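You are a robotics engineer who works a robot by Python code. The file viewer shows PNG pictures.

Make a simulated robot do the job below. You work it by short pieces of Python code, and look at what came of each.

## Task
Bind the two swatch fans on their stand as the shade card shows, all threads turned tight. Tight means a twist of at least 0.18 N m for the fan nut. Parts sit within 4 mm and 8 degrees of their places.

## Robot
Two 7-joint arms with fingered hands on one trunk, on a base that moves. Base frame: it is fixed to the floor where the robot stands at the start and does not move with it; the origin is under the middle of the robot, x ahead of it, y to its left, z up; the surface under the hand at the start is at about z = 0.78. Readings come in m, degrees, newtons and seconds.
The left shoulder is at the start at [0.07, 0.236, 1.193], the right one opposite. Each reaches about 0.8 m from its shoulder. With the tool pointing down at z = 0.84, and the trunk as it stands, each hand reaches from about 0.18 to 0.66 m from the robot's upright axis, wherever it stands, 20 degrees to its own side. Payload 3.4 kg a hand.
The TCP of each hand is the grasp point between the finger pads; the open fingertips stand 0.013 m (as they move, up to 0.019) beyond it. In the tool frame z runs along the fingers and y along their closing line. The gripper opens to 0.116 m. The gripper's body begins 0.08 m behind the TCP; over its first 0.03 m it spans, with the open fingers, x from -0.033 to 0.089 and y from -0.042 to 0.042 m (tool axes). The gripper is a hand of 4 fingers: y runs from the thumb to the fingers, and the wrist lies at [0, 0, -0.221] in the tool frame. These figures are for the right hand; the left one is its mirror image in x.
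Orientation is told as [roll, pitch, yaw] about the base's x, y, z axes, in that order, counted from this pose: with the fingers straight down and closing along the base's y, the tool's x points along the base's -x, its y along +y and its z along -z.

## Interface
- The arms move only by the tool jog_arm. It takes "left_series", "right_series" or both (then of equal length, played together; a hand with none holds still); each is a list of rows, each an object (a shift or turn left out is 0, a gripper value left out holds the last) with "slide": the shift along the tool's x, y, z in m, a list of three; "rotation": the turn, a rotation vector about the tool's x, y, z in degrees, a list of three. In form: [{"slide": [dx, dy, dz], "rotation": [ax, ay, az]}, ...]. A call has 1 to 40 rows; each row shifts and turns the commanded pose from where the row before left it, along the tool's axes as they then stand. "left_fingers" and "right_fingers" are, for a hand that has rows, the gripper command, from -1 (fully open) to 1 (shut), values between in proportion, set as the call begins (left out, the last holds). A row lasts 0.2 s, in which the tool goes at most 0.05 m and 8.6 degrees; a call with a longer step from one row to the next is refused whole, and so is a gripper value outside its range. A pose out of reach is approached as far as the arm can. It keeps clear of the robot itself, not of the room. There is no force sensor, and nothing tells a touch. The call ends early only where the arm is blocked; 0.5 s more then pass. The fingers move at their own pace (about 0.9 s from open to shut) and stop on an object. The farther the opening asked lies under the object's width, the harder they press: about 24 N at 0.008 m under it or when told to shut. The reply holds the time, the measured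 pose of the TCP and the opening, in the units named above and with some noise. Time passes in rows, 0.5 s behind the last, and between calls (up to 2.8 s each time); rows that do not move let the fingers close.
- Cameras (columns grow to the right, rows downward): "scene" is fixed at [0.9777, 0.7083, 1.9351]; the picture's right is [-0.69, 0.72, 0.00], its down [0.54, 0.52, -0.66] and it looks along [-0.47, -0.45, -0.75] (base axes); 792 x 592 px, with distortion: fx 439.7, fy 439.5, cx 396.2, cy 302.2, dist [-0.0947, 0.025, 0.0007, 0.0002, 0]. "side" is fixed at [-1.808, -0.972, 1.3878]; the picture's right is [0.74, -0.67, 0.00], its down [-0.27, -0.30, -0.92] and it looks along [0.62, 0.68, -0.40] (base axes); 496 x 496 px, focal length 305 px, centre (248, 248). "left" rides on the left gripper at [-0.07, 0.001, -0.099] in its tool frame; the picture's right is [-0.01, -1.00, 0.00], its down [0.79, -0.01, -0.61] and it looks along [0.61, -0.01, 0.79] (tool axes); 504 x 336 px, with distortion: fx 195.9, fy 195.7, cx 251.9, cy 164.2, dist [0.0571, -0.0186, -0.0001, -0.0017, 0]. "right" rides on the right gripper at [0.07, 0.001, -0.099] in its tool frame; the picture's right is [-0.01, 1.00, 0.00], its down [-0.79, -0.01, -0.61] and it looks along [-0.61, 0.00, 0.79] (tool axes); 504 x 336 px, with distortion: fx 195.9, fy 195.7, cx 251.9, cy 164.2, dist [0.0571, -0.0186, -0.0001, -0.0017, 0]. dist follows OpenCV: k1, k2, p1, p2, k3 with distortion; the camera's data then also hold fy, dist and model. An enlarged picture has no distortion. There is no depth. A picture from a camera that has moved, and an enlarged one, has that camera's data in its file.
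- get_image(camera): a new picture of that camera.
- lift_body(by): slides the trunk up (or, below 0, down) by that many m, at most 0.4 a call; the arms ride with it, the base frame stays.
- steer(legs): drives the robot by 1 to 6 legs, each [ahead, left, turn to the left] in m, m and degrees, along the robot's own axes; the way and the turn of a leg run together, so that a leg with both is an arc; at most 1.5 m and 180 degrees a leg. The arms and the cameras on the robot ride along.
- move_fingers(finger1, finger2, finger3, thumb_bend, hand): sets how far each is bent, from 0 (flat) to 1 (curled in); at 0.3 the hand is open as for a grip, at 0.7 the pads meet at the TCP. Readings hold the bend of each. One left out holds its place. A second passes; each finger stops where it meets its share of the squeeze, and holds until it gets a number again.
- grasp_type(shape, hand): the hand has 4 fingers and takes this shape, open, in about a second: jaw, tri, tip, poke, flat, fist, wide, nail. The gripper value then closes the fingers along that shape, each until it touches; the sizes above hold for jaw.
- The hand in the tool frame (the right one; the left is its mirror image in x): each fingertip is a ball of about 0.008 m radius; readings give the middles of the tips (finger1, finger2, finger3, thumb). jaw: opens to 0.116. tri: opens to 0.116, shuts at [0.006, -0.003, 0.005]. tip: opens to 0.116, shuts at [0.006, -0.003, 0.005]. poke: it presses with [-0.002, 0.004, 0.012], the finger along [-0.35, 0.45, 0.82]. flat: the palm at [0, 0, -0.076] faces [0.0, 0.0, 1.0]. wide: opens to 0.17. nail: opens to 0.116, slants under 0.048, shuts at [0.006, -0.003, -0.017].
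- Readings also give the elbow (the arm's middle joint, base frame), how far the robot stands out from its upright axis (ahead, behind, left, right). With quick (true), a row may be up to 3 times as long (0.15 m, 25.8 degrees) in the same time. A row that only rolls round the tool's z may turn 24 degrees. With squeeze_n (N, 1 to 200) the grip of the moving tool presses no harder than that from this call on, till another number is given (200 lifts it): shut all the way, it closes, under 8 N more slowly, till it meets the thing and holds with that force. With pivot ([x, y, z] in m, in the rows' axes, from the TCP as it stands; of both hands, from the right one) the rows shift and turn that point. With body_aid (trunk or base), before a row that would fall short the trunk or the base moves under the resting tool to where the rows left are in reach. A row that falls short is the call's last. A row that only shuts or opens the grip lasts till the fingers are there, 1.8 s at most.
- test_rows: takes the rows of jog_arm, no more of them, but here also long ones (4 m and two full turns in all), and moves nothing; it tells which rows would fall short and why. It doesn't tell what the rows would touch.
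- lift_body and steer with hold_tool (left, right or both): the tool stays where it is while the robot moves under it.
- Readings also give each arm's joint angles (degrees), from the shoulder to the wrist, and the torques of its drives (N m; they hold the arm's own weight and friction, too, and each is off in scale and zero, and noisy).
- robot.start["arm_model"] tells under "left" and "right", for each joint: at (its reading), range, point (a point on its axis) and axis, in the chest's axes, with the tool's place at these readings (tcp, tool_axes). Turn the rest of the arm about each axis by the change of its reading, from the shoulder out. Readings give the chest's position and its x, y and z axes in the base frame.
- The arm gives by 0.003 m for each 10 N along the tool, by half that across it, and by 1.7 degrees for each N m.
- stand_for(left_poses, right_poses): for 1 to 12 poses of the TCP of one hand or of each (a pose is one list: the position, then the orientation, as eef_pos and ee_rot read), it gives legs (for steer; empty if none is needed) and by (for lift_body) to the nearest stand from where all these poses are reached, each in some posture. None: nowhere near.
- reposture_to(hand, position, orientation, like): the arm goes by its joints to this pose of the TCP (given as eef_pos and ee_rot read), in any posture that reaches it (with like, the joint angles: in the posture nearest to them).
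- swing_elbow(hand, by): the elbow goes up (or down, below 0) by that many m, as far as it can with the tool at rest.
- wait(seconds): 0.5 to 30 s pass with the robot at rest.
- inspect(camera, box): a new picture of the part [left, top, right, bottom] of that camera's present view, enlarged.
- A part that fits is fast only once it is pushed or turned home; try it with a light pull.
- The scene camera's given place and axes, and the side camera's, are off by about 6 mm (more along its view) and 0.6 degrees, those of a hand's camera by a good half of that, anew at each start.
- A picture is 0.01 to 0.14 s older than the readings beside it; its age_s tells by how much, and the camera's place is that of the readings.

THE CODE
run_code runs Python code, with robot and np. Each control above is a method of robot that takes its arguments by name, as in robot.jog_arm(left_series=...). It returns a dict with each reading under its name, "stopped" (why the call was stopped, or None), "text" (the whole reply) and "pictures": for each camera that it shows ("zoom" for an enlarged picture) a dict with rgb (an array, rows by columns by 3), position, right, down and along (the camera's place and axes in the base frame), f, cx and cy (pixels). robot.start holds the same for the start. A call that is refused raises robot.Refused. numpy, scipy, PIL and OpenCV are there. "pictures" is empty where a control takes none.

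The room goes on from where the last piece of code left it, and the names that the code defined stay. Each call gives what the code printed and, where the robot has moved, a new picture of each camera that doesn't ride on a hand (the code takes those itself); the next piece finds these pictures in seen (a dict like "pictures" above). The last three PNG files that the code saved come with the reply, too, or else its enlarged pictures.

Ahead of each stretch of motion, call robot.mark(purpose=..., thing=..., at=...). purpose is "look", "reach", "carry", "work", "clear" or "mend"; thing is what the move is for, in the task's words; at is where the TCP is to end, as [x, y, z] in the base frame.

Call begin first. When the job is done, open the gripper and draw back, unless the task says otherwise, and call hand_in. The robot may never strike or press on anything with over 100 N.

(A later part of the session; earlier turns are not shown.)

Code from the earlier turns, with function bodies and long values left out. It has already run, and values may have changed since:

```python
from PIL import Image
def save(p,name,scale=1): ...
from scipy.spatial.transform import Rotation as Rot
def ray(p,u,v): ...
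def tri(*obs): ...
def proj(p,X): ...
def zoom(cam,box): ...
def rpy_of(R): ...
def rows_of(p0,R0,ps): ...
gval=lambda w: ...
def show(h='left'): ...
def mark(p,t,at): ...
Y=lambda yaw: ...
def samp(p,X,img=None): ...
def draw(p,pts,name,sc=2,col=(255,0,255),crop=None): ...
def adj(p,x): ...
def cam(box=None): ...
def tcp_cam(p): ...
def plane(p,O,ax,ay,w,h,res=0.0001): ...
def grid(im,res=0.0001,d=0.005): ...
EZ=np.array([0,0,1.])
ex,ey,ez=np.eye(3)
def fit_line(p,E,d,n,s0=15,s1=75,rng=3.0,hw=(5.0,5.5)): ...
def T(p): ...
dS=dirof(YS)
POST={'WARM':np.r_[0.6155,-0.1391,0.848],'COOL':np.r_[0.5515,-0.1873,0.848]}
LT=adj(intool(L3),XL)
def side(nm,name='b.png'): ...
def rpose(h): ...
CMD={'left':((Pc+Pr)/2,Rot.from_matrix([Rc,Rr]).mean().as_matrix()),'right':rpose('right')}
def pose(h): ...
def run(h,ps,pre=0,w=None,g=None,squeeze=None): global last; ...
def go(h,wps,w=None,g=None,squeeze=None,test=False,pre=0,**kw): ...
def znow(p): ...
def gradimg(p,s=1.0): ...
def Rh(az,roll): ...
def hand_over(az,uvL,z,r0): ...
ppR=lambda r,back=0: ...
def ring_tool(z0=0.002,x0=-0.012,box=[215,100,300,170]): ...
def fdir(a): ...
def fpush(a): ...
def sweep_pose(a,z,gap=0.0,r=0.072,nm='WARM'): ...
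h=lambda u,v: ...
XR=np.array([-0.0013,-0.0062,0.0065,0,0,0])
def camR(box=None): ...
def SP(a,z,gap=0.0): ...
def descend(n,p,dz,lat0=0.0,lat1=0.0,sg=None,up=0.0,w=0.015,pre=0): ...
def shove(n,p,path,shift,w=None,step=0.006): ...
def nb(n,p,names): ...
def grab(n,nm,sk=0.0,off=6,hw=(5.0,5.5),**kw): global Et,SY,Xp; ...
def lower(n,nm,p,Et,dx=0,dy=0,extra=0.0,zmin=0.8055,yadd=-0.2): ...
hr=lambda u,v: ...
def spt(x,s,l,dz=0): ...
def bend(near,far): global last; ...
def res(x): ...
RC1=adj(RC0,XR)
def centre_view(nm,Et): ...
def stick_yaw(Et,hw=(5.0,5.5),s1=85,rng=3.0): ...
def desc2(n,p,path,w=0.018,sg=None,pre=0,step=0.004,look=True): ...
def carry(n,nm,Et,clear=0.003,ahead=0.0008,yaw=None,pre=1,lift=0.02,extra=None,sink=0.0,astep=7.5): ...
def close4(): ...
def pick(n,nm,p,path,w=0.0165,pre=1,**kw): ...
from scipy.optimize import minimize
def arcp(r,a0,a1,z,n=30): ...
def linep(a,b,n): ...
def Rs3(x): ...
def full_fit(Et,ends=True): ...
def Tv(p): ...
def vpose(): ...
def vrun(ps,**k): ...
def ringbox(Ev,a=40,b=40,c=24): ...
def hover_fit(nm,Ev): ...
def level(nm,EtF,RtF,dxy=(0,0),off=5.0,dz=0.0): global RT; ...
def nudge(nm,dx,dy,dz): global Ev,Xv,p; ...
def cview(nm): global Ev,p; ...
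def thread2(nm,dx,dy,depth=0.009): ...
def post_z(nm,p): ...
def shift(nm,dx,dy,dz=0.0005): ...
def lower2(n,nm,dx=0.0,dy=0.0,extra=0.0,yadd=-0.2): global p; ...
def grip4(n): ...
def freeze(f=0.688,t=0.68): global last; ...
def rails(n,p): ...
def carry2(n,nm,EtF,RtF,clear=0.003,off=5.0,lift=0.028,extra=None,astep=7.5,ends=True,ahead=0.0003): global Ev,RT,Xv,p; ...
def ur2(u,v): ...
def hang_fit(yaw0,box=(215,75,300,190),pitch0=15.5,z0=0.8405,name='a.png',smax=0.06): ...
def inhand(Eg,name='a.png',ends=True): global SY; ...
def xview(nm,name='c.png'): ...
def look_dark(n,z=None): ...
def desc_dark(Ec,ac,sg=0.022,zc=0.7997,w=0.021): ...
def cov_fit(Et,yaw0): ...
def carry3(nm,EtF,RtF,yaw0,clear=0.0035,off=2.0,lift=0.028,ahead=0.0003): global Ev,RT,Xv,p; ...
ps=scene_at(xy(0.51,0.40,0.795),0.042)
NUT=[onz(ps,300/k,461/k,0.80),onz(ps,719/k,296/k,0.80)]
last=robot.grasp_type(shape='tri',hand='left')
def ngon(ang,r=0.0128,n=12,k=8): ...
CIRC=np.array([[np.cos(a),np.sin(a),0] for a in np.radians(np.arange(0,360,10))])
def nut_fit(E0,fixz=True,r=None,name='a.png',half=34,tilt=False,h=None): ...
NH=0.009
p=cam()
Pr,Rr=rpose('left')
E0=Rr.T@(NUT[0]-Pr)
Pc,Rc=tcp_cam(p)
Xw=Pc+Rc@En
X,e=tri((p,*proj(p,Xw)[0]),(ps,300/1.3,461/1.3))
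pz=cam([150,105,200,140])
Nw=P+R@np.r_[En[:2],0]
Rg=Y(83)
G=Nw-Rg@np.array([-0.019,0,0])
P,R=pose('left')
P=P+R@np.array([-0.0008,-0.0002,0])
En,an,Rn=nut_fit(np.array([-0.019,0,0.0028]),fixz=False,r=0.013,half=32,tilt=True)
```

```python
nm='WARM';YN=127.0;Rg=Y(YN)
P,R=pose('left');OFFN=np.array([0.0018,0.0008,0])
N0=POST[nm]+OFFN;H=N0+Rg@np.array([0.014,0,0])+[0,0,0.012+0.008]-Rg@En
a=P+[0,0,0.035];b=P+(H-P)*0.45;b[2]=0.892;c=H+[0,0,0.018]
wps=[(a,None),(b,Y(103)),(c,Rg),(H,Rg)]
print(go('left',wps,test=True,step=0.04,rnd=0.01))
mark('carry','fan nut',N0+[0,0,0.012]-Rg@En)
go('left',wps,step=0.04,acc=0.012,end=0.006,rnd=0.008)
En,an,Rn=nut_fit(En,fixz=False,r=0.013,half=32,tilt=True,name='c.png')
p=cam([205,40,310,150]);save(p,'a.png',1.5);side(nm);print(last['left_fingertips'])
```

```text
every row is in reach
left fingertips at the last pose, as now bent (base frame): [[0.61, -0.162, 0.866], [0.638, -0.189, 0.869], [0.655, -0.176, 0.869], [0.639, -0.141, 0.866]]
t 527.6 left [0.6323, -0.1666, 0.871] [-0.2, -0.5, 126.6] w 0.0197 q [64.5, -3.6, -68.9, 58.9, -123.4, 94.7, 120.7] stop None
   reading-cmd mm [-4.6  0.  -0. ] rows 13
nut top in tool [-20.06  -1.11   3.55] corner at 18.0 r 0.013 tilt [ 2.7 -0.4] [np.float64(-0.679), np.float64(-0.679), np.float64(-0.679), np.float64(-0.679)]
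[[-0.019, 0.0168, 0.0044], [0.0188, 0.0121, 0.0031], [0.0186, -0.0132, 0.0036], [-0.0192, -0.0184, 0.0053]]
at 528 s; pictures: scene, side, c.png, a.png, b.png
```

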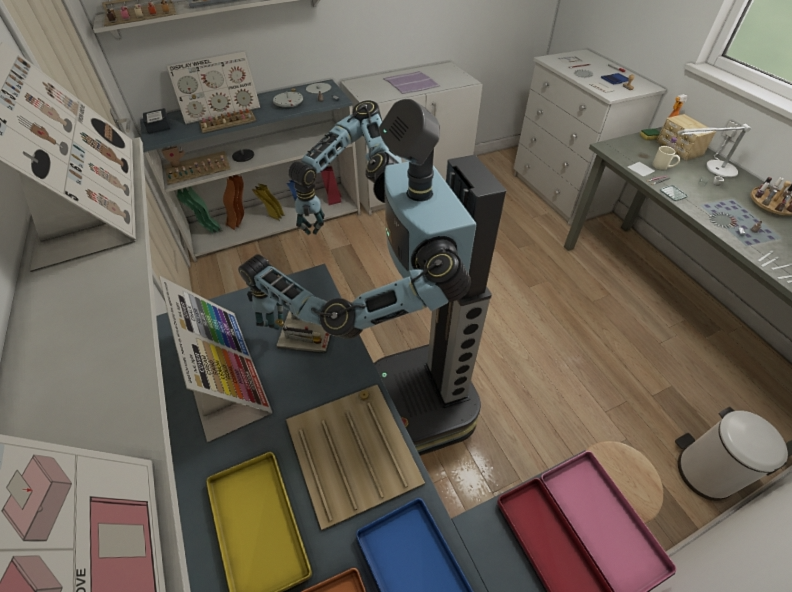

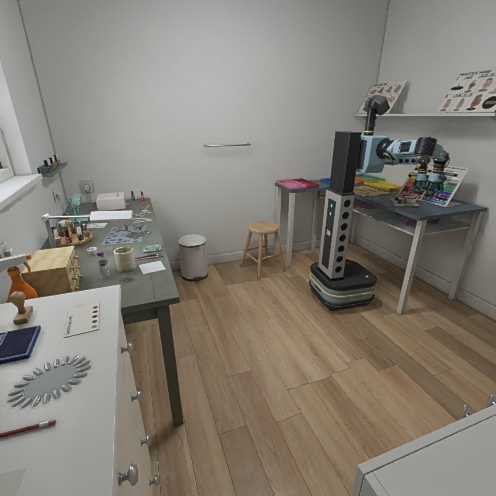

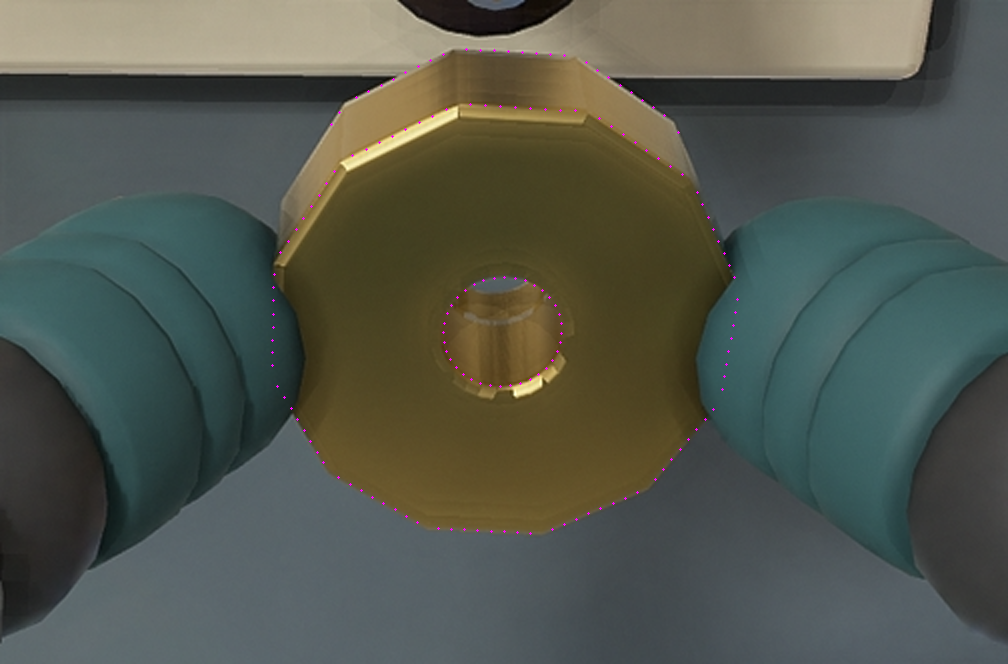

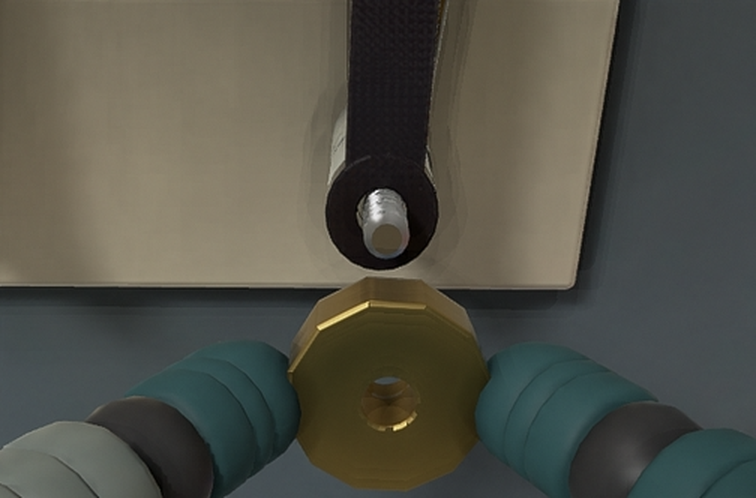

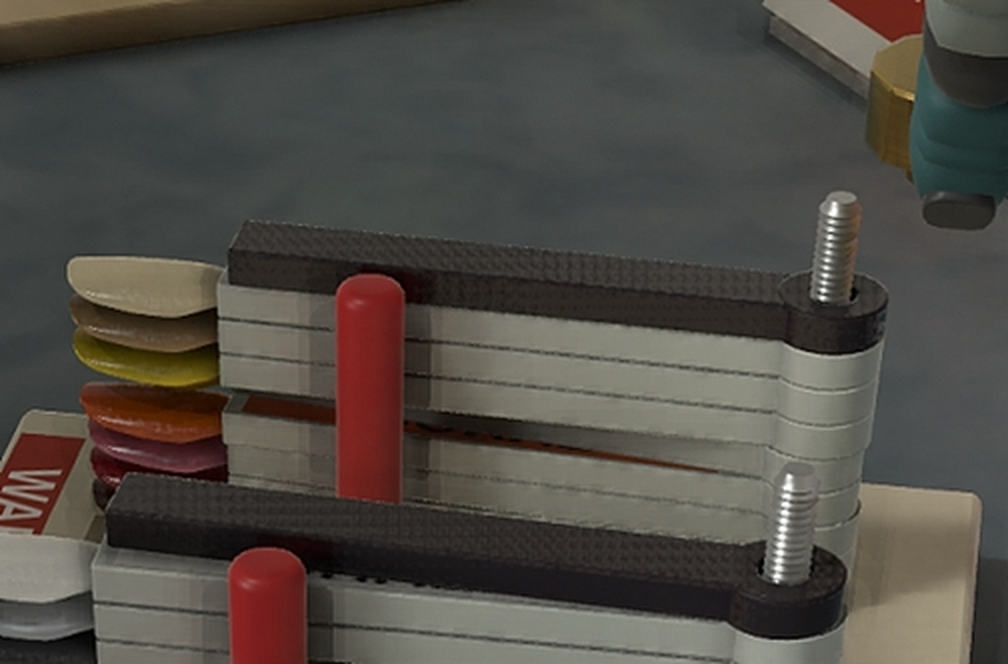

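```python
def tpt(pt,u,v,z):
    o,d=ray(pt,u,v);return o+d*(z-o[2])/d[2]
pt=T(p);zp=znow(p)-0.848;Xp=tpt(pt,387.5/1.5,237/1.5,zp);print('post in tool',Xp*1000)
def shank_y(pt,z,x0,y0):
    E=np.array([x0,y0,z]);o,a,sc=fit_line(pt,E,-ex,-ez,s0=10,s1=30,hw=(5.5,),rng=3.0);l=np.cross(-ez,-ex);return (E+l*(o+a*0.02))[1],np.degrees(a),sc
ys,aa,sc=shank_y(pt,zp+0.011,Xp[0],Xp[1]);DYS=Xp[1]-ys;print('shank y',ys*1000,aa,sc,'post-shank',DYS*1000)
Nb=En+Rn@np.array([0,0,0.012]);d=Xp-Nb;print('delta',d*1000)
P,R=pose('left');Q=P+R@np.array([d[0],d[1],0])-[0,0,d[2]-0.003]
mark('carry','fan nut',Q)
go('left',[(Q+[0,0,0.003],R),(Q,R)],step=0.007,acc=0.005,end=0.002,rnd=0.001)
def nutview(nm,name='b.png'):
    Xw=POST[nm];qq=proj(RC1,Xw)[0];pr=adj(zoom('right',[qq[0]-22,qq[1]-22,qq[0]+26,qq[1]+16]),XR)
    b=grid(plane(pr,Xw+0.004*dS+[0,0,0.000],-dS,EZ,0.05001,0.04001,0.00005),0.00005,0.002);Image.fromarray(b).save(name);return pr
def nutcheck():
    global En,an,Rn,p
    En,an,Rn=nut_fit(En,fixz=False,r=0.013,half=32,tilt=True,name='c.png')
    p=cam([205,20,310,150]);save(p,'a.png',1.5);zp=znow(p)-0.848;ys,aa,sc=shank_y(T(p),zp+0.011,En[0],En[1])
    Nb=En+Rn@np.array([0,0,0.012]);print('post y - nut y',round((ys+DYS-Nb[1])*1000,2),round(aa,1),round(sc,2),'gap',round((zp-Nb[2])*1000,1));nutview(nm)
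nutcheck()
```

```text
post in tool [-34.0584  -1.0782  22.3159]
shank y -1.4045046610698873 -3.0155673427937955 0.659863085703449 post-shank 0.32631578947369366
delta [-14.5738  -0.0543   6.7785]
t 529.0 left [0.6258, -0.1554, 0.8669] [-0.2, -0.5, 126.6] w 0.0199 q [62.7, -0.8, -69.3, 64.8, -123.6, 95.7, 123.3] stop None
   reading-cmd mm [-2.4 -0.5 -0.3] rows 4
nut top in tool [-20.1   -1.15   3.26] corner at 18.0 r 0.013 tilt [2.8 0.7] [np.float64(-0.694), np.float64(-0.694), np.float64(-0.694), np.float64(-0.694)]
post y - nut y -0.61 -3.3 0.79 gap 3.1
at 529 s; pictures: scene, side, c.png, a.png, b.png
```

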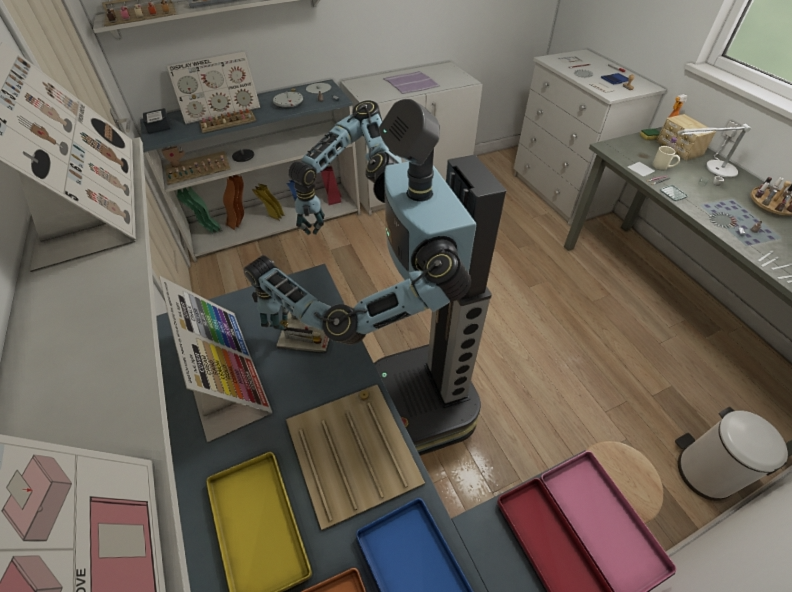

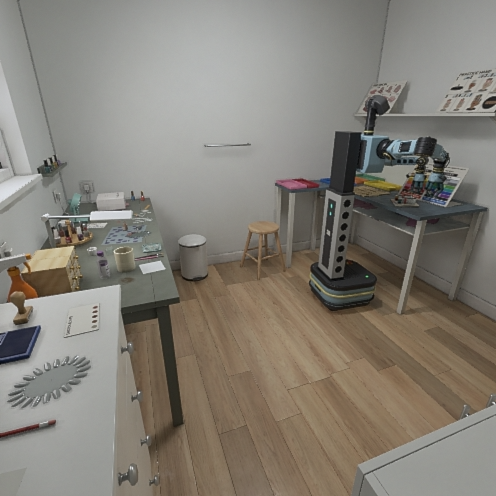

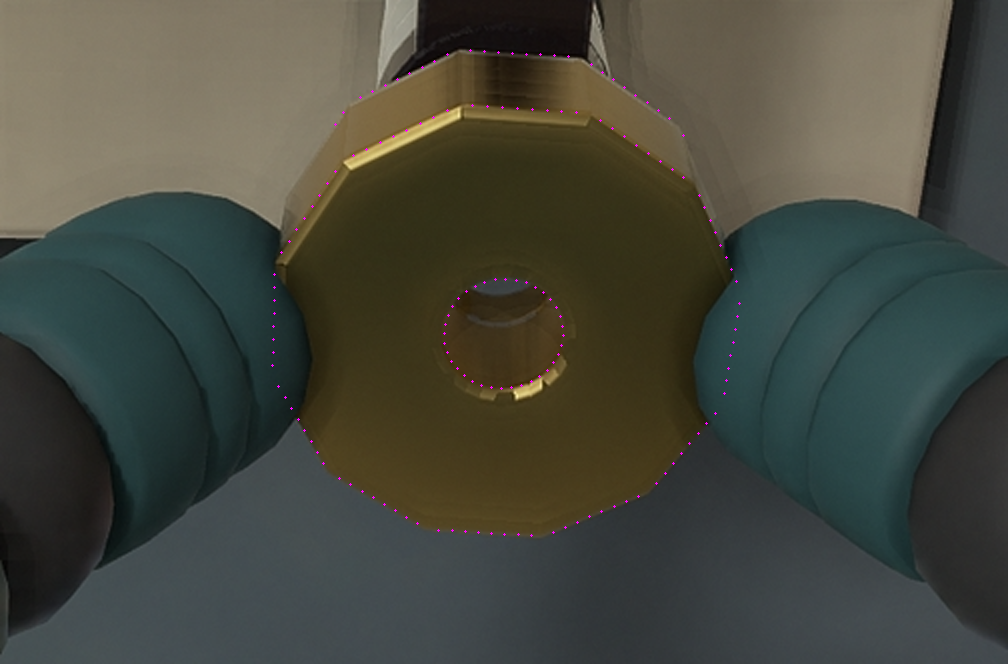

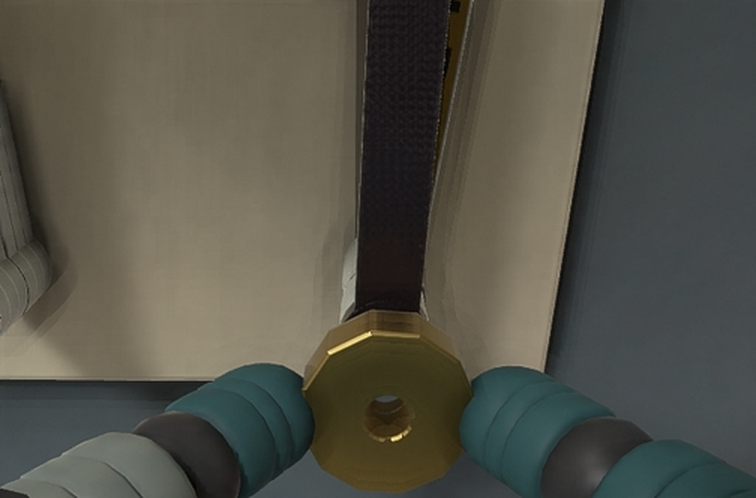

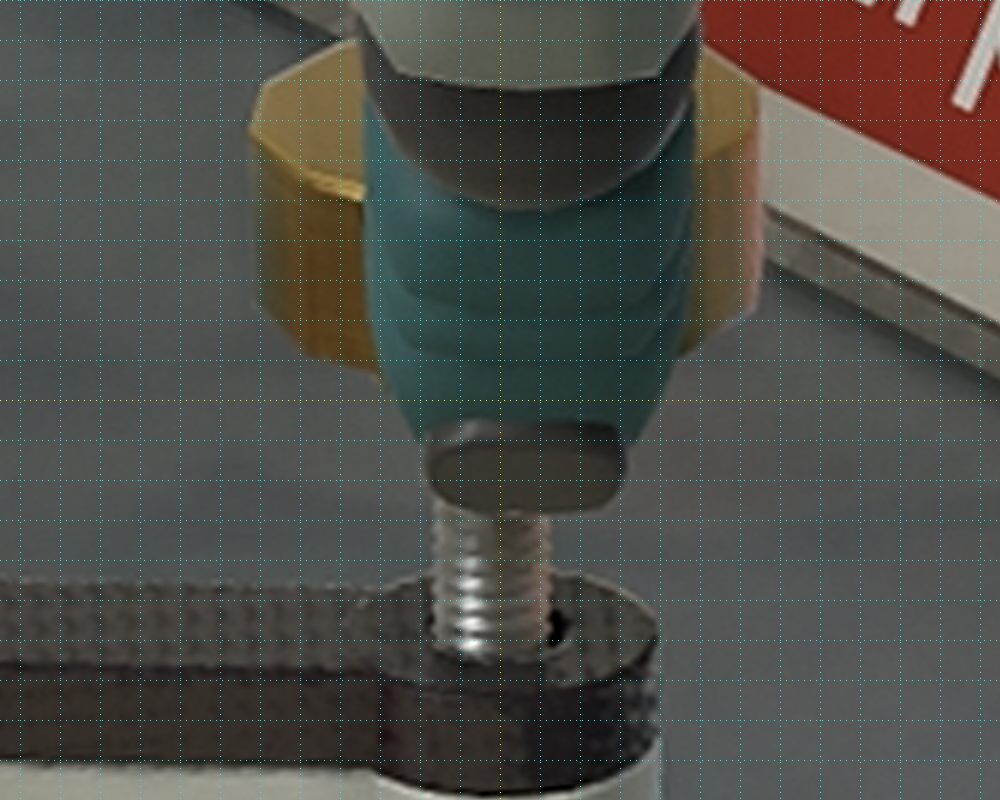

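```python
P,R=pose('left');Q=P+R@np.array([-0.0009,-0.0005,0])
run('left',[(Q-[0,0,z],R) for z in(0.0008,0.002,0.0033,0.0045)])
nutcheck();print(last['left_fingertips'],last['left_joint torques'])
```

```text
t 530.4 left [0.6256, -0.1547, 0.8626] [-0.2, -0.5, 126.6] w 0.0178 q [62.3, -0.5, -69.5, 65.2, -123.7, 95.4, 123.4] stop None
   reading-cmd mm [-2.4 -0.8 -0.1] rows 4
nut top in tool [-19.8   -1.56   4.69] corner at 21.3 r 0.013 tilt [ 5.8 -0.5] [np.float64(-0.702), np.float64(-0.702), np.float64(-0.702), np.float64(-0.702)]
post y - nut y -0.11 -3.0 0.78 gap -2.3
[[-0.0194, 0.013, 0.004], [0.019, 0.0082, 0.0023], [0.0192, -0.0089, 0.0019], [-0.0182, -0.0157, 0.0038]] [12.74, -2.42, 4.34, 2.7, 0.03, 0.16, 0.06]
at 530 s; pictures: scene, side, c.png, a.png, b.png
```

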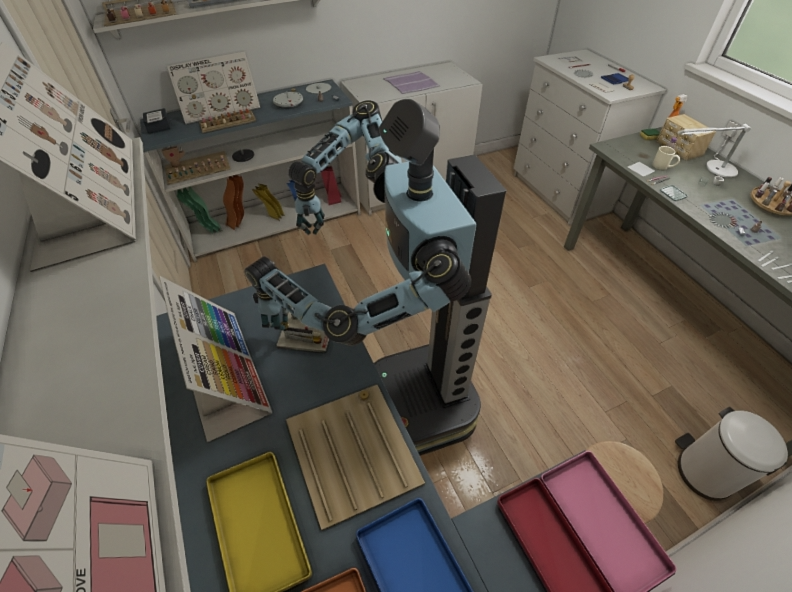

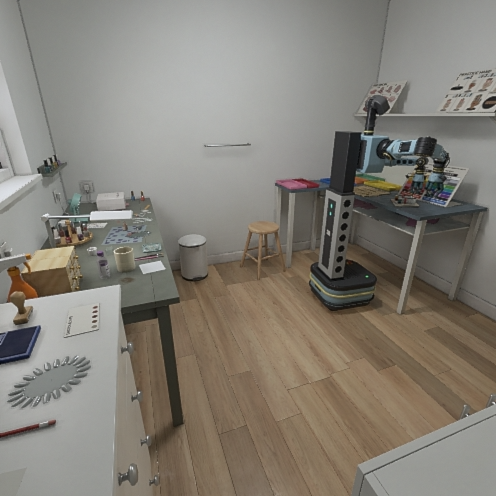

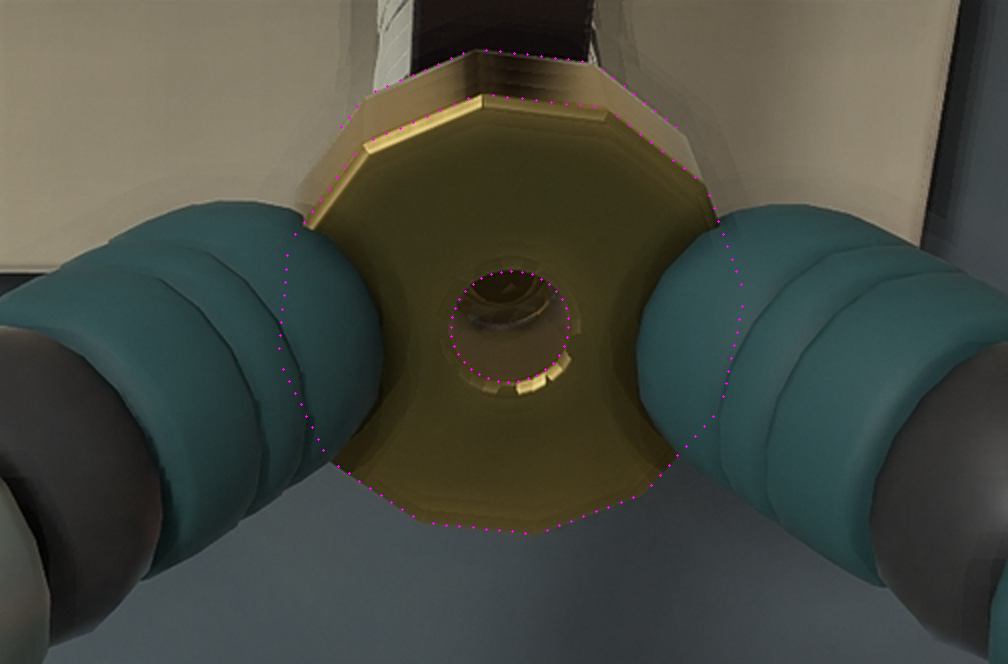

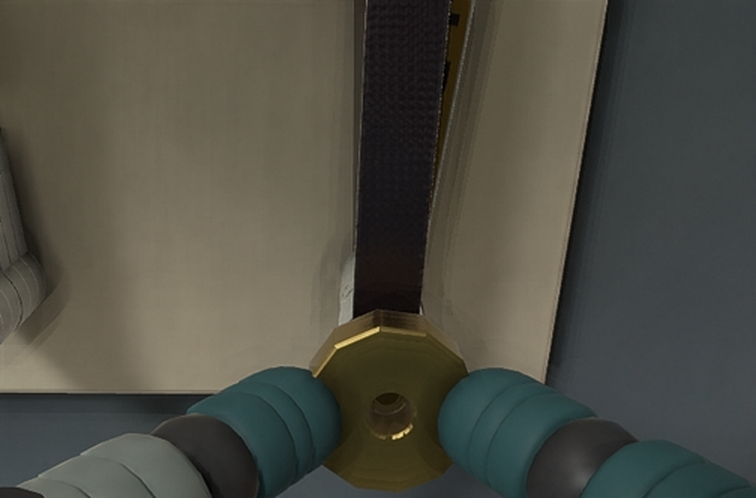

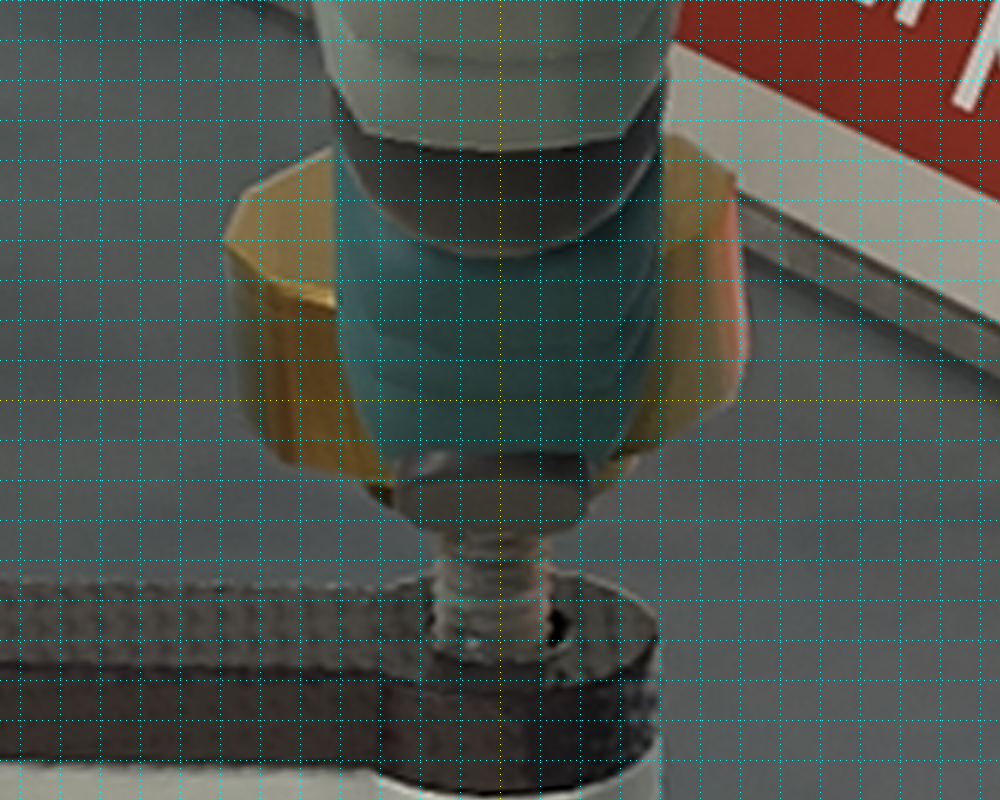

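```python
nutcheck()
```

```text
nut top in tool [-19.82  -1.55   4.66] corner at 21.2 r 0.013 tilt [ 5.8 -0.5] [np.float64(-0.699), np.float64(-0.699), np.float64(-0.699), np.float64(-0.699)]
post y - nut y -0.15 -3.0 0.78 gap -2.3
at 530 s; pictures: c.png, a.png, b.png
```

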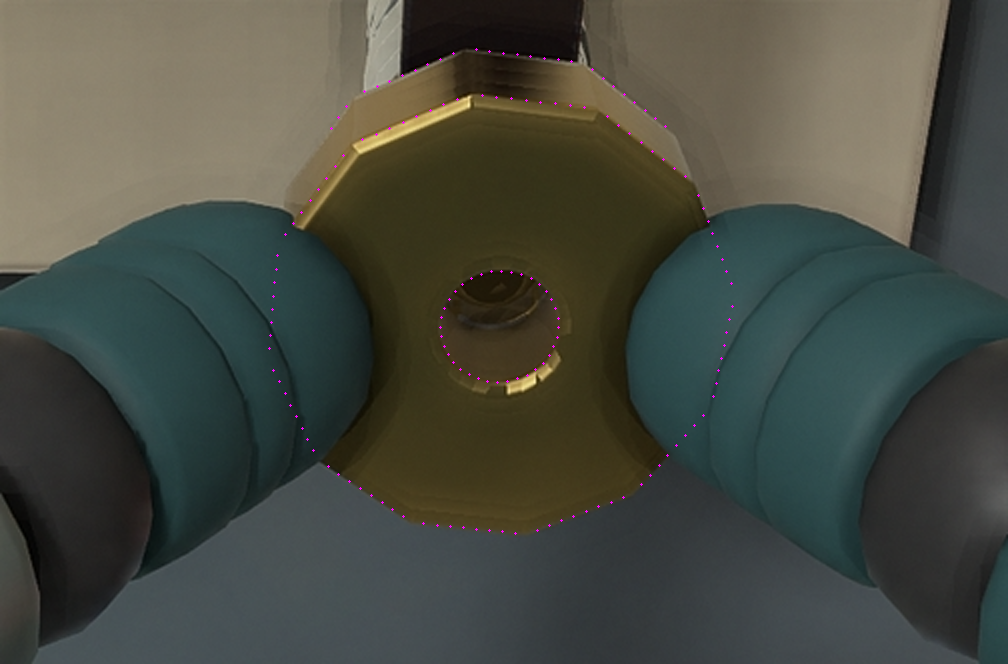

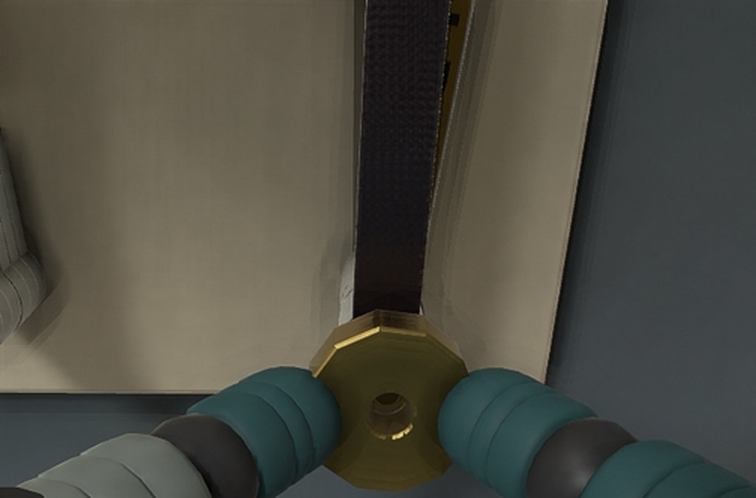

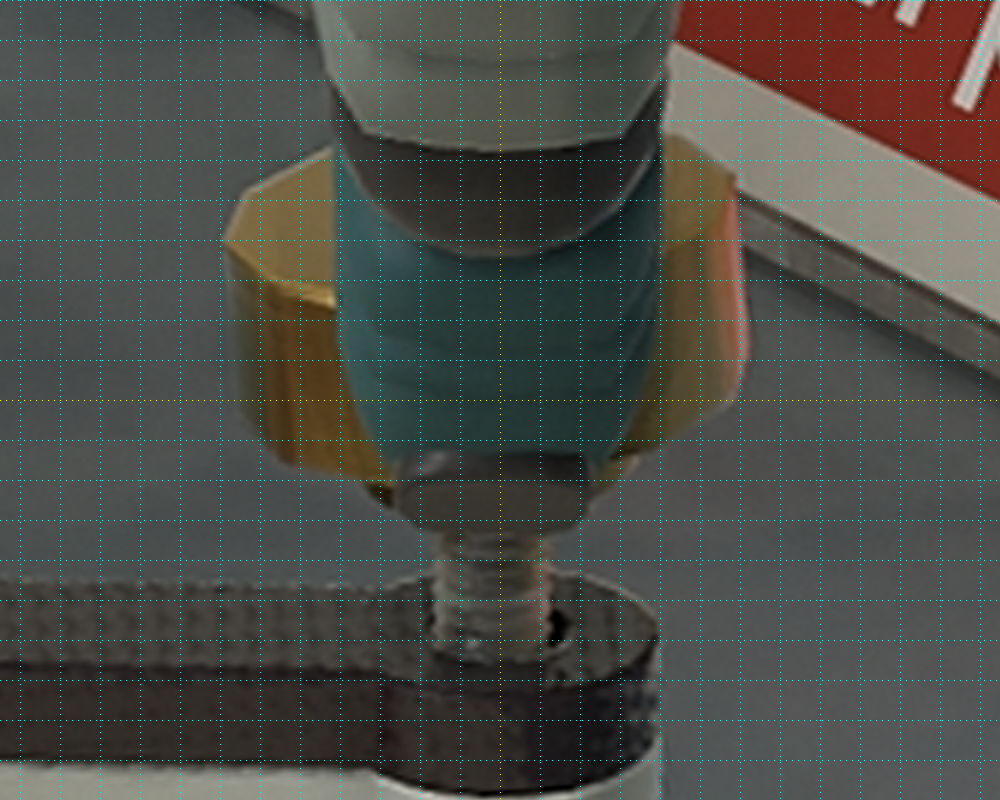

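```python
PV=np.array([-0.0192,-0.0013,0.0])
P,R=pose('left');AX=P+R@(PV+[0.0009,0,0]);print('axis in cmd frame',(AX-POST[nm])*1000)
def turn(deg,dz=0.0,step=8.4,first=None,**kw):
    P,R=pose('left');y0=rpy_of(R)[2];k=int(np.ceil(abs(deg)/step));ps=[]
    z0=P[2]
    if first is not None:
        z0+=first;ps.append((np.r_[AX[:2],z0]-R@PV,R))
    for j in range(1,k+1):
        Rk=Y(y0+deg*j/k);ps.append((np.r_[AX[:2],z0+dz*j/k]-Rk@PV,Rk))
    return run('left',ps,**kw)
mark('work','fan nut',AX)
turn(-90,dz=-0.0004,first=-0.0005)
print(last['left_fingertips'],last['left_joint torques'])
En,an,Rn=nut_fit(En,fixz=False,r=0.013,half=32,tilt=True,name='c.png');pr=nutview(nm)
```

```text
axis in cmd frame [ 2.804   0.9332 14.7166]
t 533.3 left [0.5999, -0.1498, 0.8638] [0.4, -0.2, 36.9] w 0.0166 q [67.8, 2.5, -80.4, 71.6, -113.7, 91.0, 41.4] stop None
   reading-cmd mm [-2.  -0.8  2. ] rows 12
[[-0.019, 0.0138, 0.0048], [0.0188, 0.0151, 0.0043], [0.0191, -0.0159, 0.0044], [-0.0187, -0.0167, 0.0045]] [12.91, -2.22, 4.11, 1.07, -0.08, 0.06, -0.03]
nut top in tool [-18.95  -0.69   8.89] corner at 28.9 r 0.013 tilt [ 1.4 -0.5] [np.float64(-0.679), np.float64(-0.679), np.float64(-0.679), np.float64(-0.679)]
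at 533 s; pictures: scene, side, c.png, b.png
```

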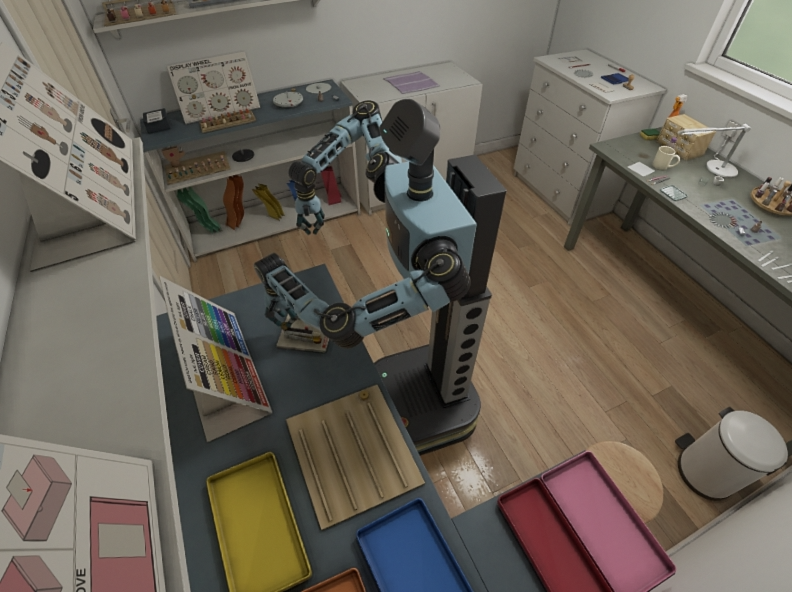

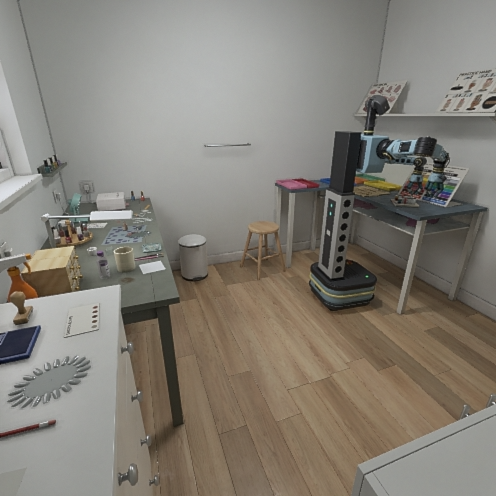

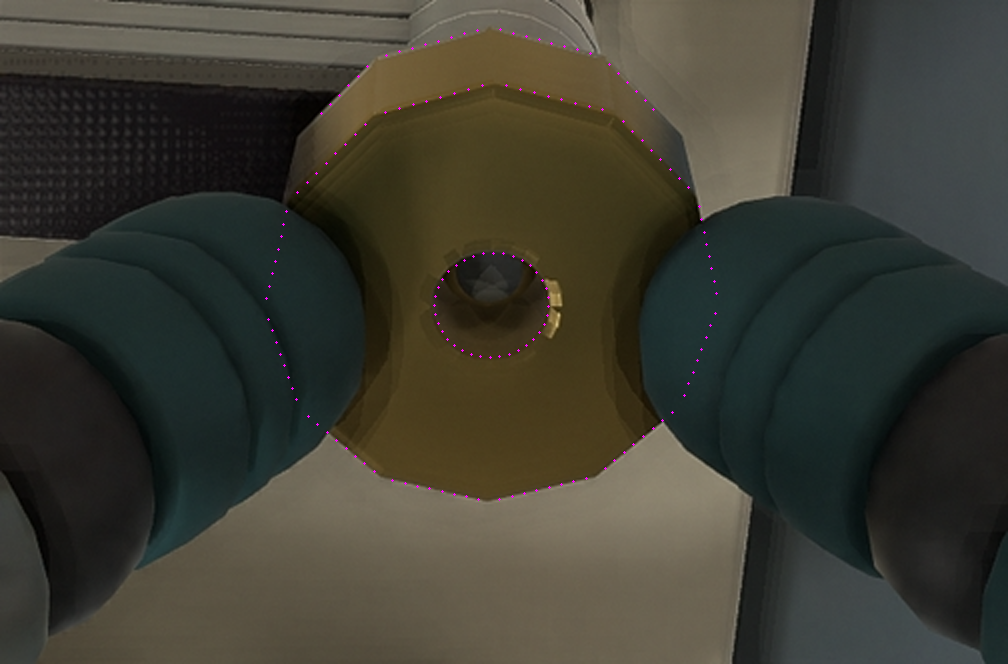

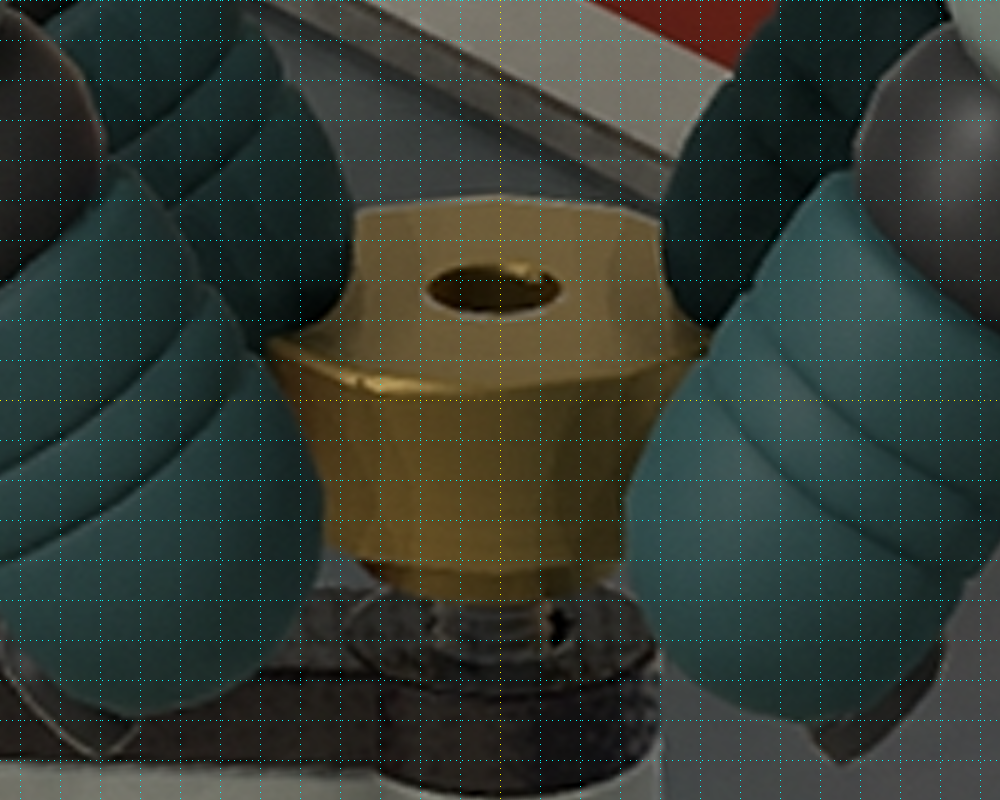

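```python
P,R=pose('left');AX=P+R@np.r_[En[:2],0];PV=np.array([-0.019,0,0]);print((AX-POST[nm])*1000)
Q=np.r_[AX[:2],0.8545]-R@PV
mark('work','fan nut',Q)
run('left',[(P+(Q-P)*0.6,R),(Q,R)],w=0.034,pre=1,squeeze=10)
def stroke(deg,dz=0.0,w=None,step=20.0,pre=1,squeeze=None,z=None):
    global last
    P,R=pose('left');y0=YAW[0];k=max(2,int(np.ceil(abs(deg)/step))+1);ps=[];z0=P[2];z1=z0+dz if z is None else z
    v=np.ones(k);v[0]=v[-1]=0.5;t=np.cumsum(v)/v.sum()
    for s in t:
        Rk=Y(y0+deg*s);ps.append((np.r_[AX[:2],z0+(z1-z0)*s]-Rk@PV,Rk))
    a=dict(left_series=[{}]*pre+rows_of(P,R,ps))
    if abs(deg)*v.max()/v.sum()>8.5: a['quick']=True
    if w is not None: a['left_fingers']=gval(w)
    if squeeze is not None: a['squeeze_n']=squeeze
    last=robot.jog_arm(**a);CMD['left']=ps[-1];YAW[0]=y0+deg
    if last['stopped']: print('STOPPED',last['text']);CMD['left']=rpose('left')
    show('left');print('   reading-cmd mm',np.round((rpose('left')[0]-CMD['left'][0])*1000,1),last['left_fingertips'],last['left_joint torques'])
YAW=[rpy_of(R)[2]]
stroke(-180,dz=-0.0005,w=0.018,step=15)
En,an,Rn=nut_fit(np.array([-0.019,0,0.002]),fixz=False,r=0.013,half=32,tilt=True,name='c.png');pr=nutview(nm);print('nut top z',znow(cam())-En[2]);side(nm,'a.png')
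```

```text
[ 2.2385  1.2765 13.8166]
t 534.9 left [0.5998, -0.1492, 0.8547] [0.4, -0.1, 37.0] w 0.0353 q [67.2, 2.4, -80.8, 70.9, -114.0, 90.2, 41.2] stop None
   reading-cmd mm [-2.5  0.4  0.2] rows 3
t 538.9 left [0.6307, -0.1276, 0.8536] [-0.6, 0.1, -143.2] w 0.0197 q [76.6, 8.3, -93.1, 72.9, -101.1, 81.7, -139.6] stop None
   reading-cmd mm [-2.  -0.9 -0.4] [[-0.0189, 0.0179, 0.0034], [0.0186, 0.0086, 0.0009], [0.0191, -0.0094, 0.0008], [-0.0181, -0.0179, 0.0041]] [13.37, -0.36, 5.32, 0.07, 0.03, 0.26, -0.02]
nut top in tool [-19.14   0.25   1.15] corner at 0.3 r 0.013 tilt [1.3 0.4] [np.float64(-0.671), np.float64(-0.671), np.float64(-0.671), np.float64(-0.671)]
nut top z 0.852881098496154
at 539 s; pictures: scene, side, c.png, b.png, a.png
```

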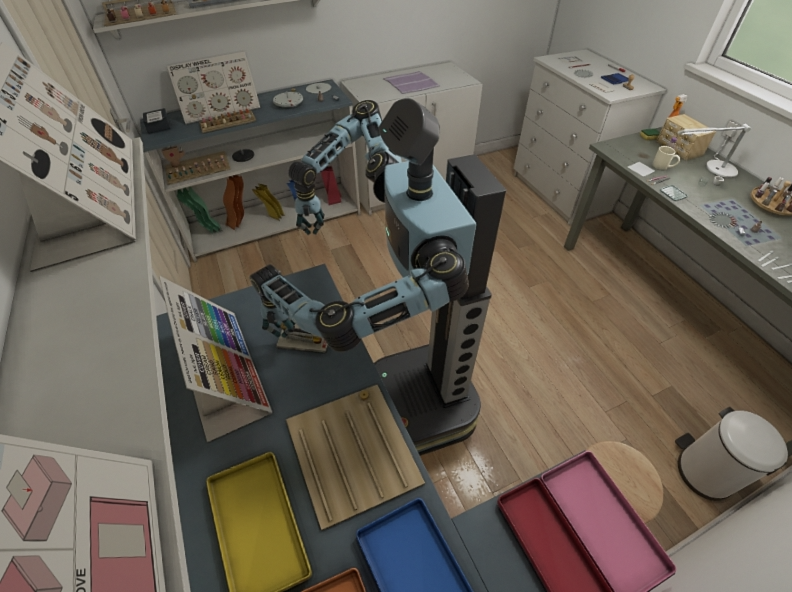

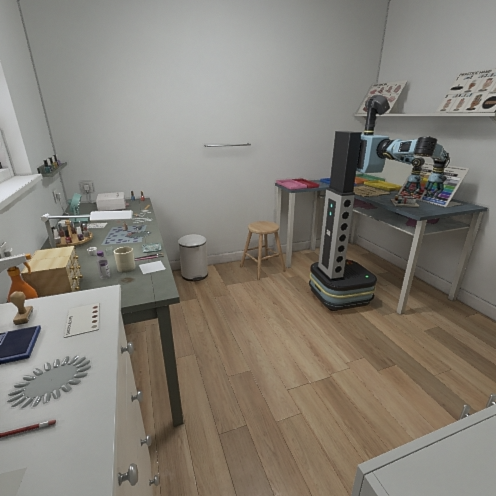

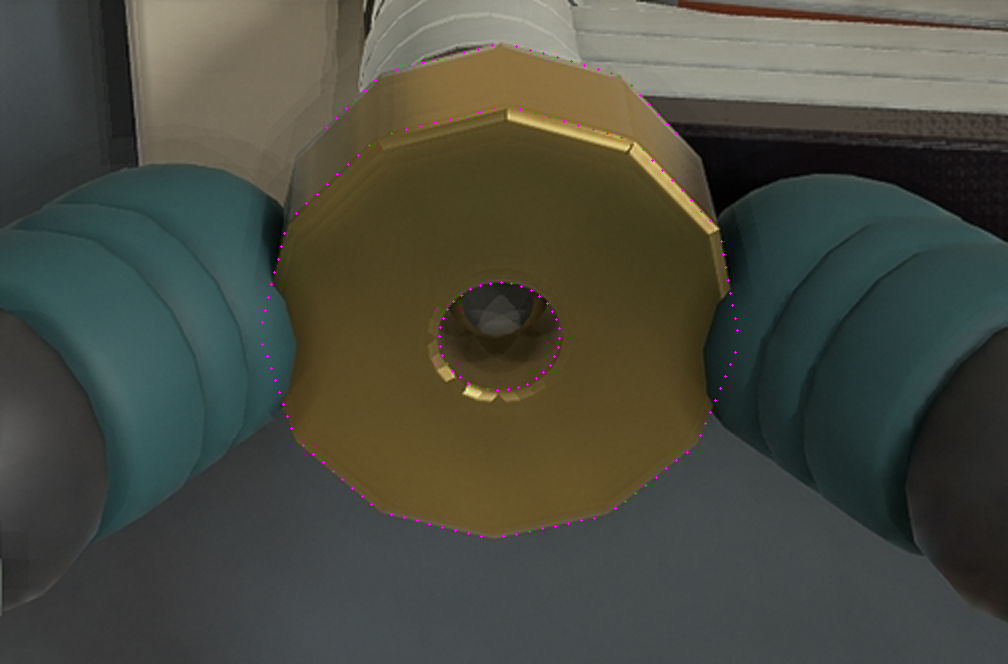

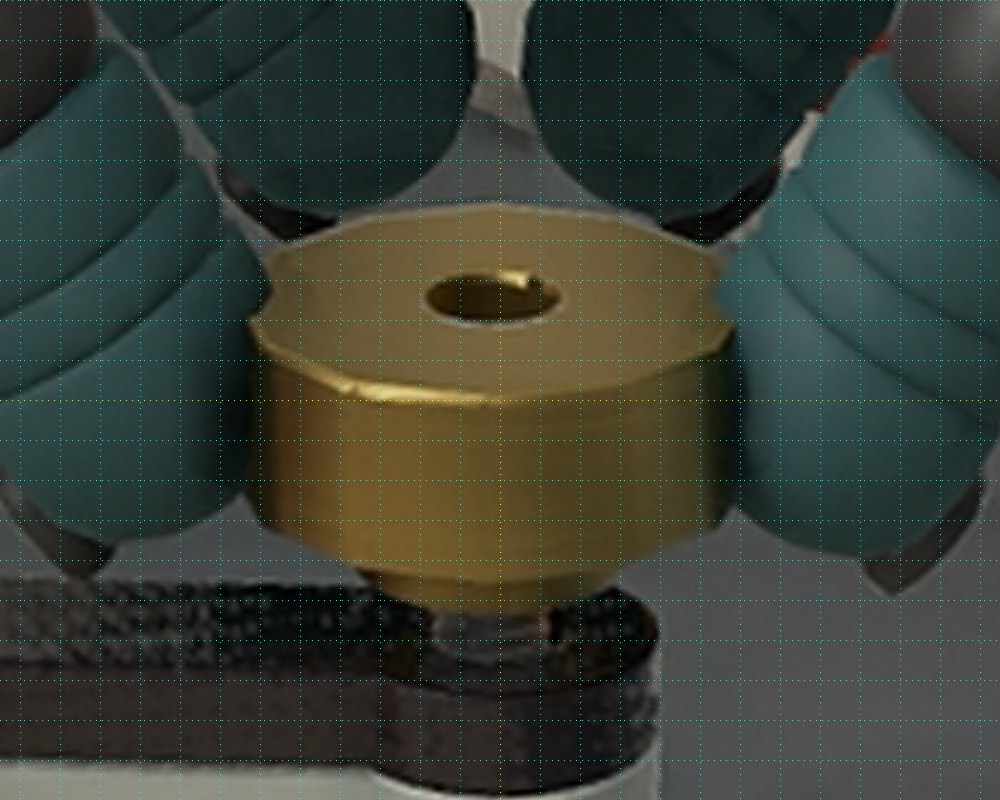

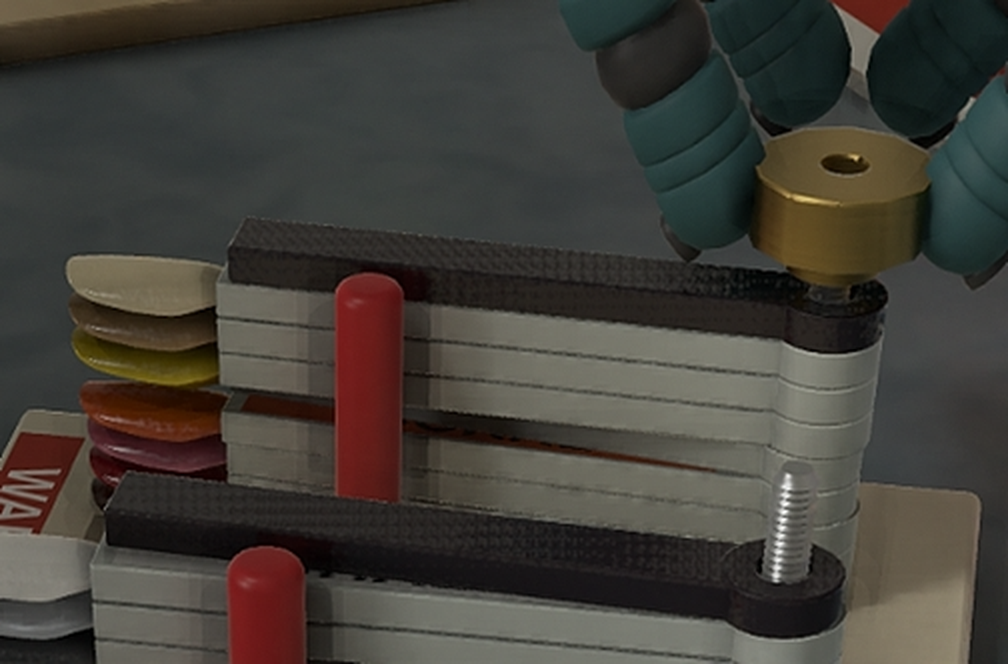

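```python
def stroke(deg,zs,w=None,step=20.0,pre=1,squeeze=None):
    """turn the hand about the post; zs: heights at evenly spread points of the stroke"""
    global last
    P,R=pose('left');y0=YAW[0];k=max(2,int(np.ceil(abs(deg)/step))+1);ps=[]
    v=np.ones(k);v[0]=v[-1]=0.5;t=np.cumsum(v)/v.sum()
    for s in t:
        Rk=Y(y0+deg*s);ps.append((np.r_[AX[:2],np.interp(s,*zs)]-Rk@PV,Rk))
    a=dict(left_series=[{}]*pre+rows_of(P,R,ps))
    if abs(deg)*v.max()/v.sum()>8.5: a['quick']=True
    if w is not None: a['left_fingers']=gval(w)
    if squeeze is not None: a['squeeze_n']=squeeze
    last=robot.jog_arm(**a);CMD['left']=ps[-1];YAW[0]=y0+deg
    if last['stopped']: print('STOPPED',last['text']);CMD['left']=rpose('left')
    show('left');print('   reading-cmd mm',np.round((rpose('left')[0]-CMD['left'][0])*1000,1),last['left_fingertips'],last['left_joint torques'])
    return not last['stopped']
mark('work','fan nut',AX)
stroke(300,([0,0.08,0.85,1],[0.855,0.8565,0.8565,0.8538]),w=0.034,step=22)
En,an,Rn=nut_fit(np.array([-0.019,0,0.001]),fixz=False,r=0.013,half=32,tilt=True,name='c.png');side(nm,'a.png')
```

```text
t 543.2 left [0.6333, -0.146, 0.8553] [-0.1, -0.2, 157.0] w 0.0344 q [59.1, 0.4, -66.2, 65.9, -127.7, 96.0, 151.4] stop None
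   reading-cmd mm [-1.7 -0.4  1.5] [[-0.0185, 0.0249, 0.005], [0.0196, 0.0254, 0.0045], [0.0196, -0.0243, 0.0044], [-0.0177, -0.0249, 0.004]] [12.96, -2.64, 3.77, 2.92, 0.01, 0.08, 0.04]
nut top in tool [-19.75  -0.14   0.47] corner at 0.4 r 0.013 tilt [1.2 0.4] [np.float64(-0.832), np.float64(-0.832), np.float64(-0.832), np.float64(-0.832)]
at 543 s; pictures: scene, side, c.png, a.png
```

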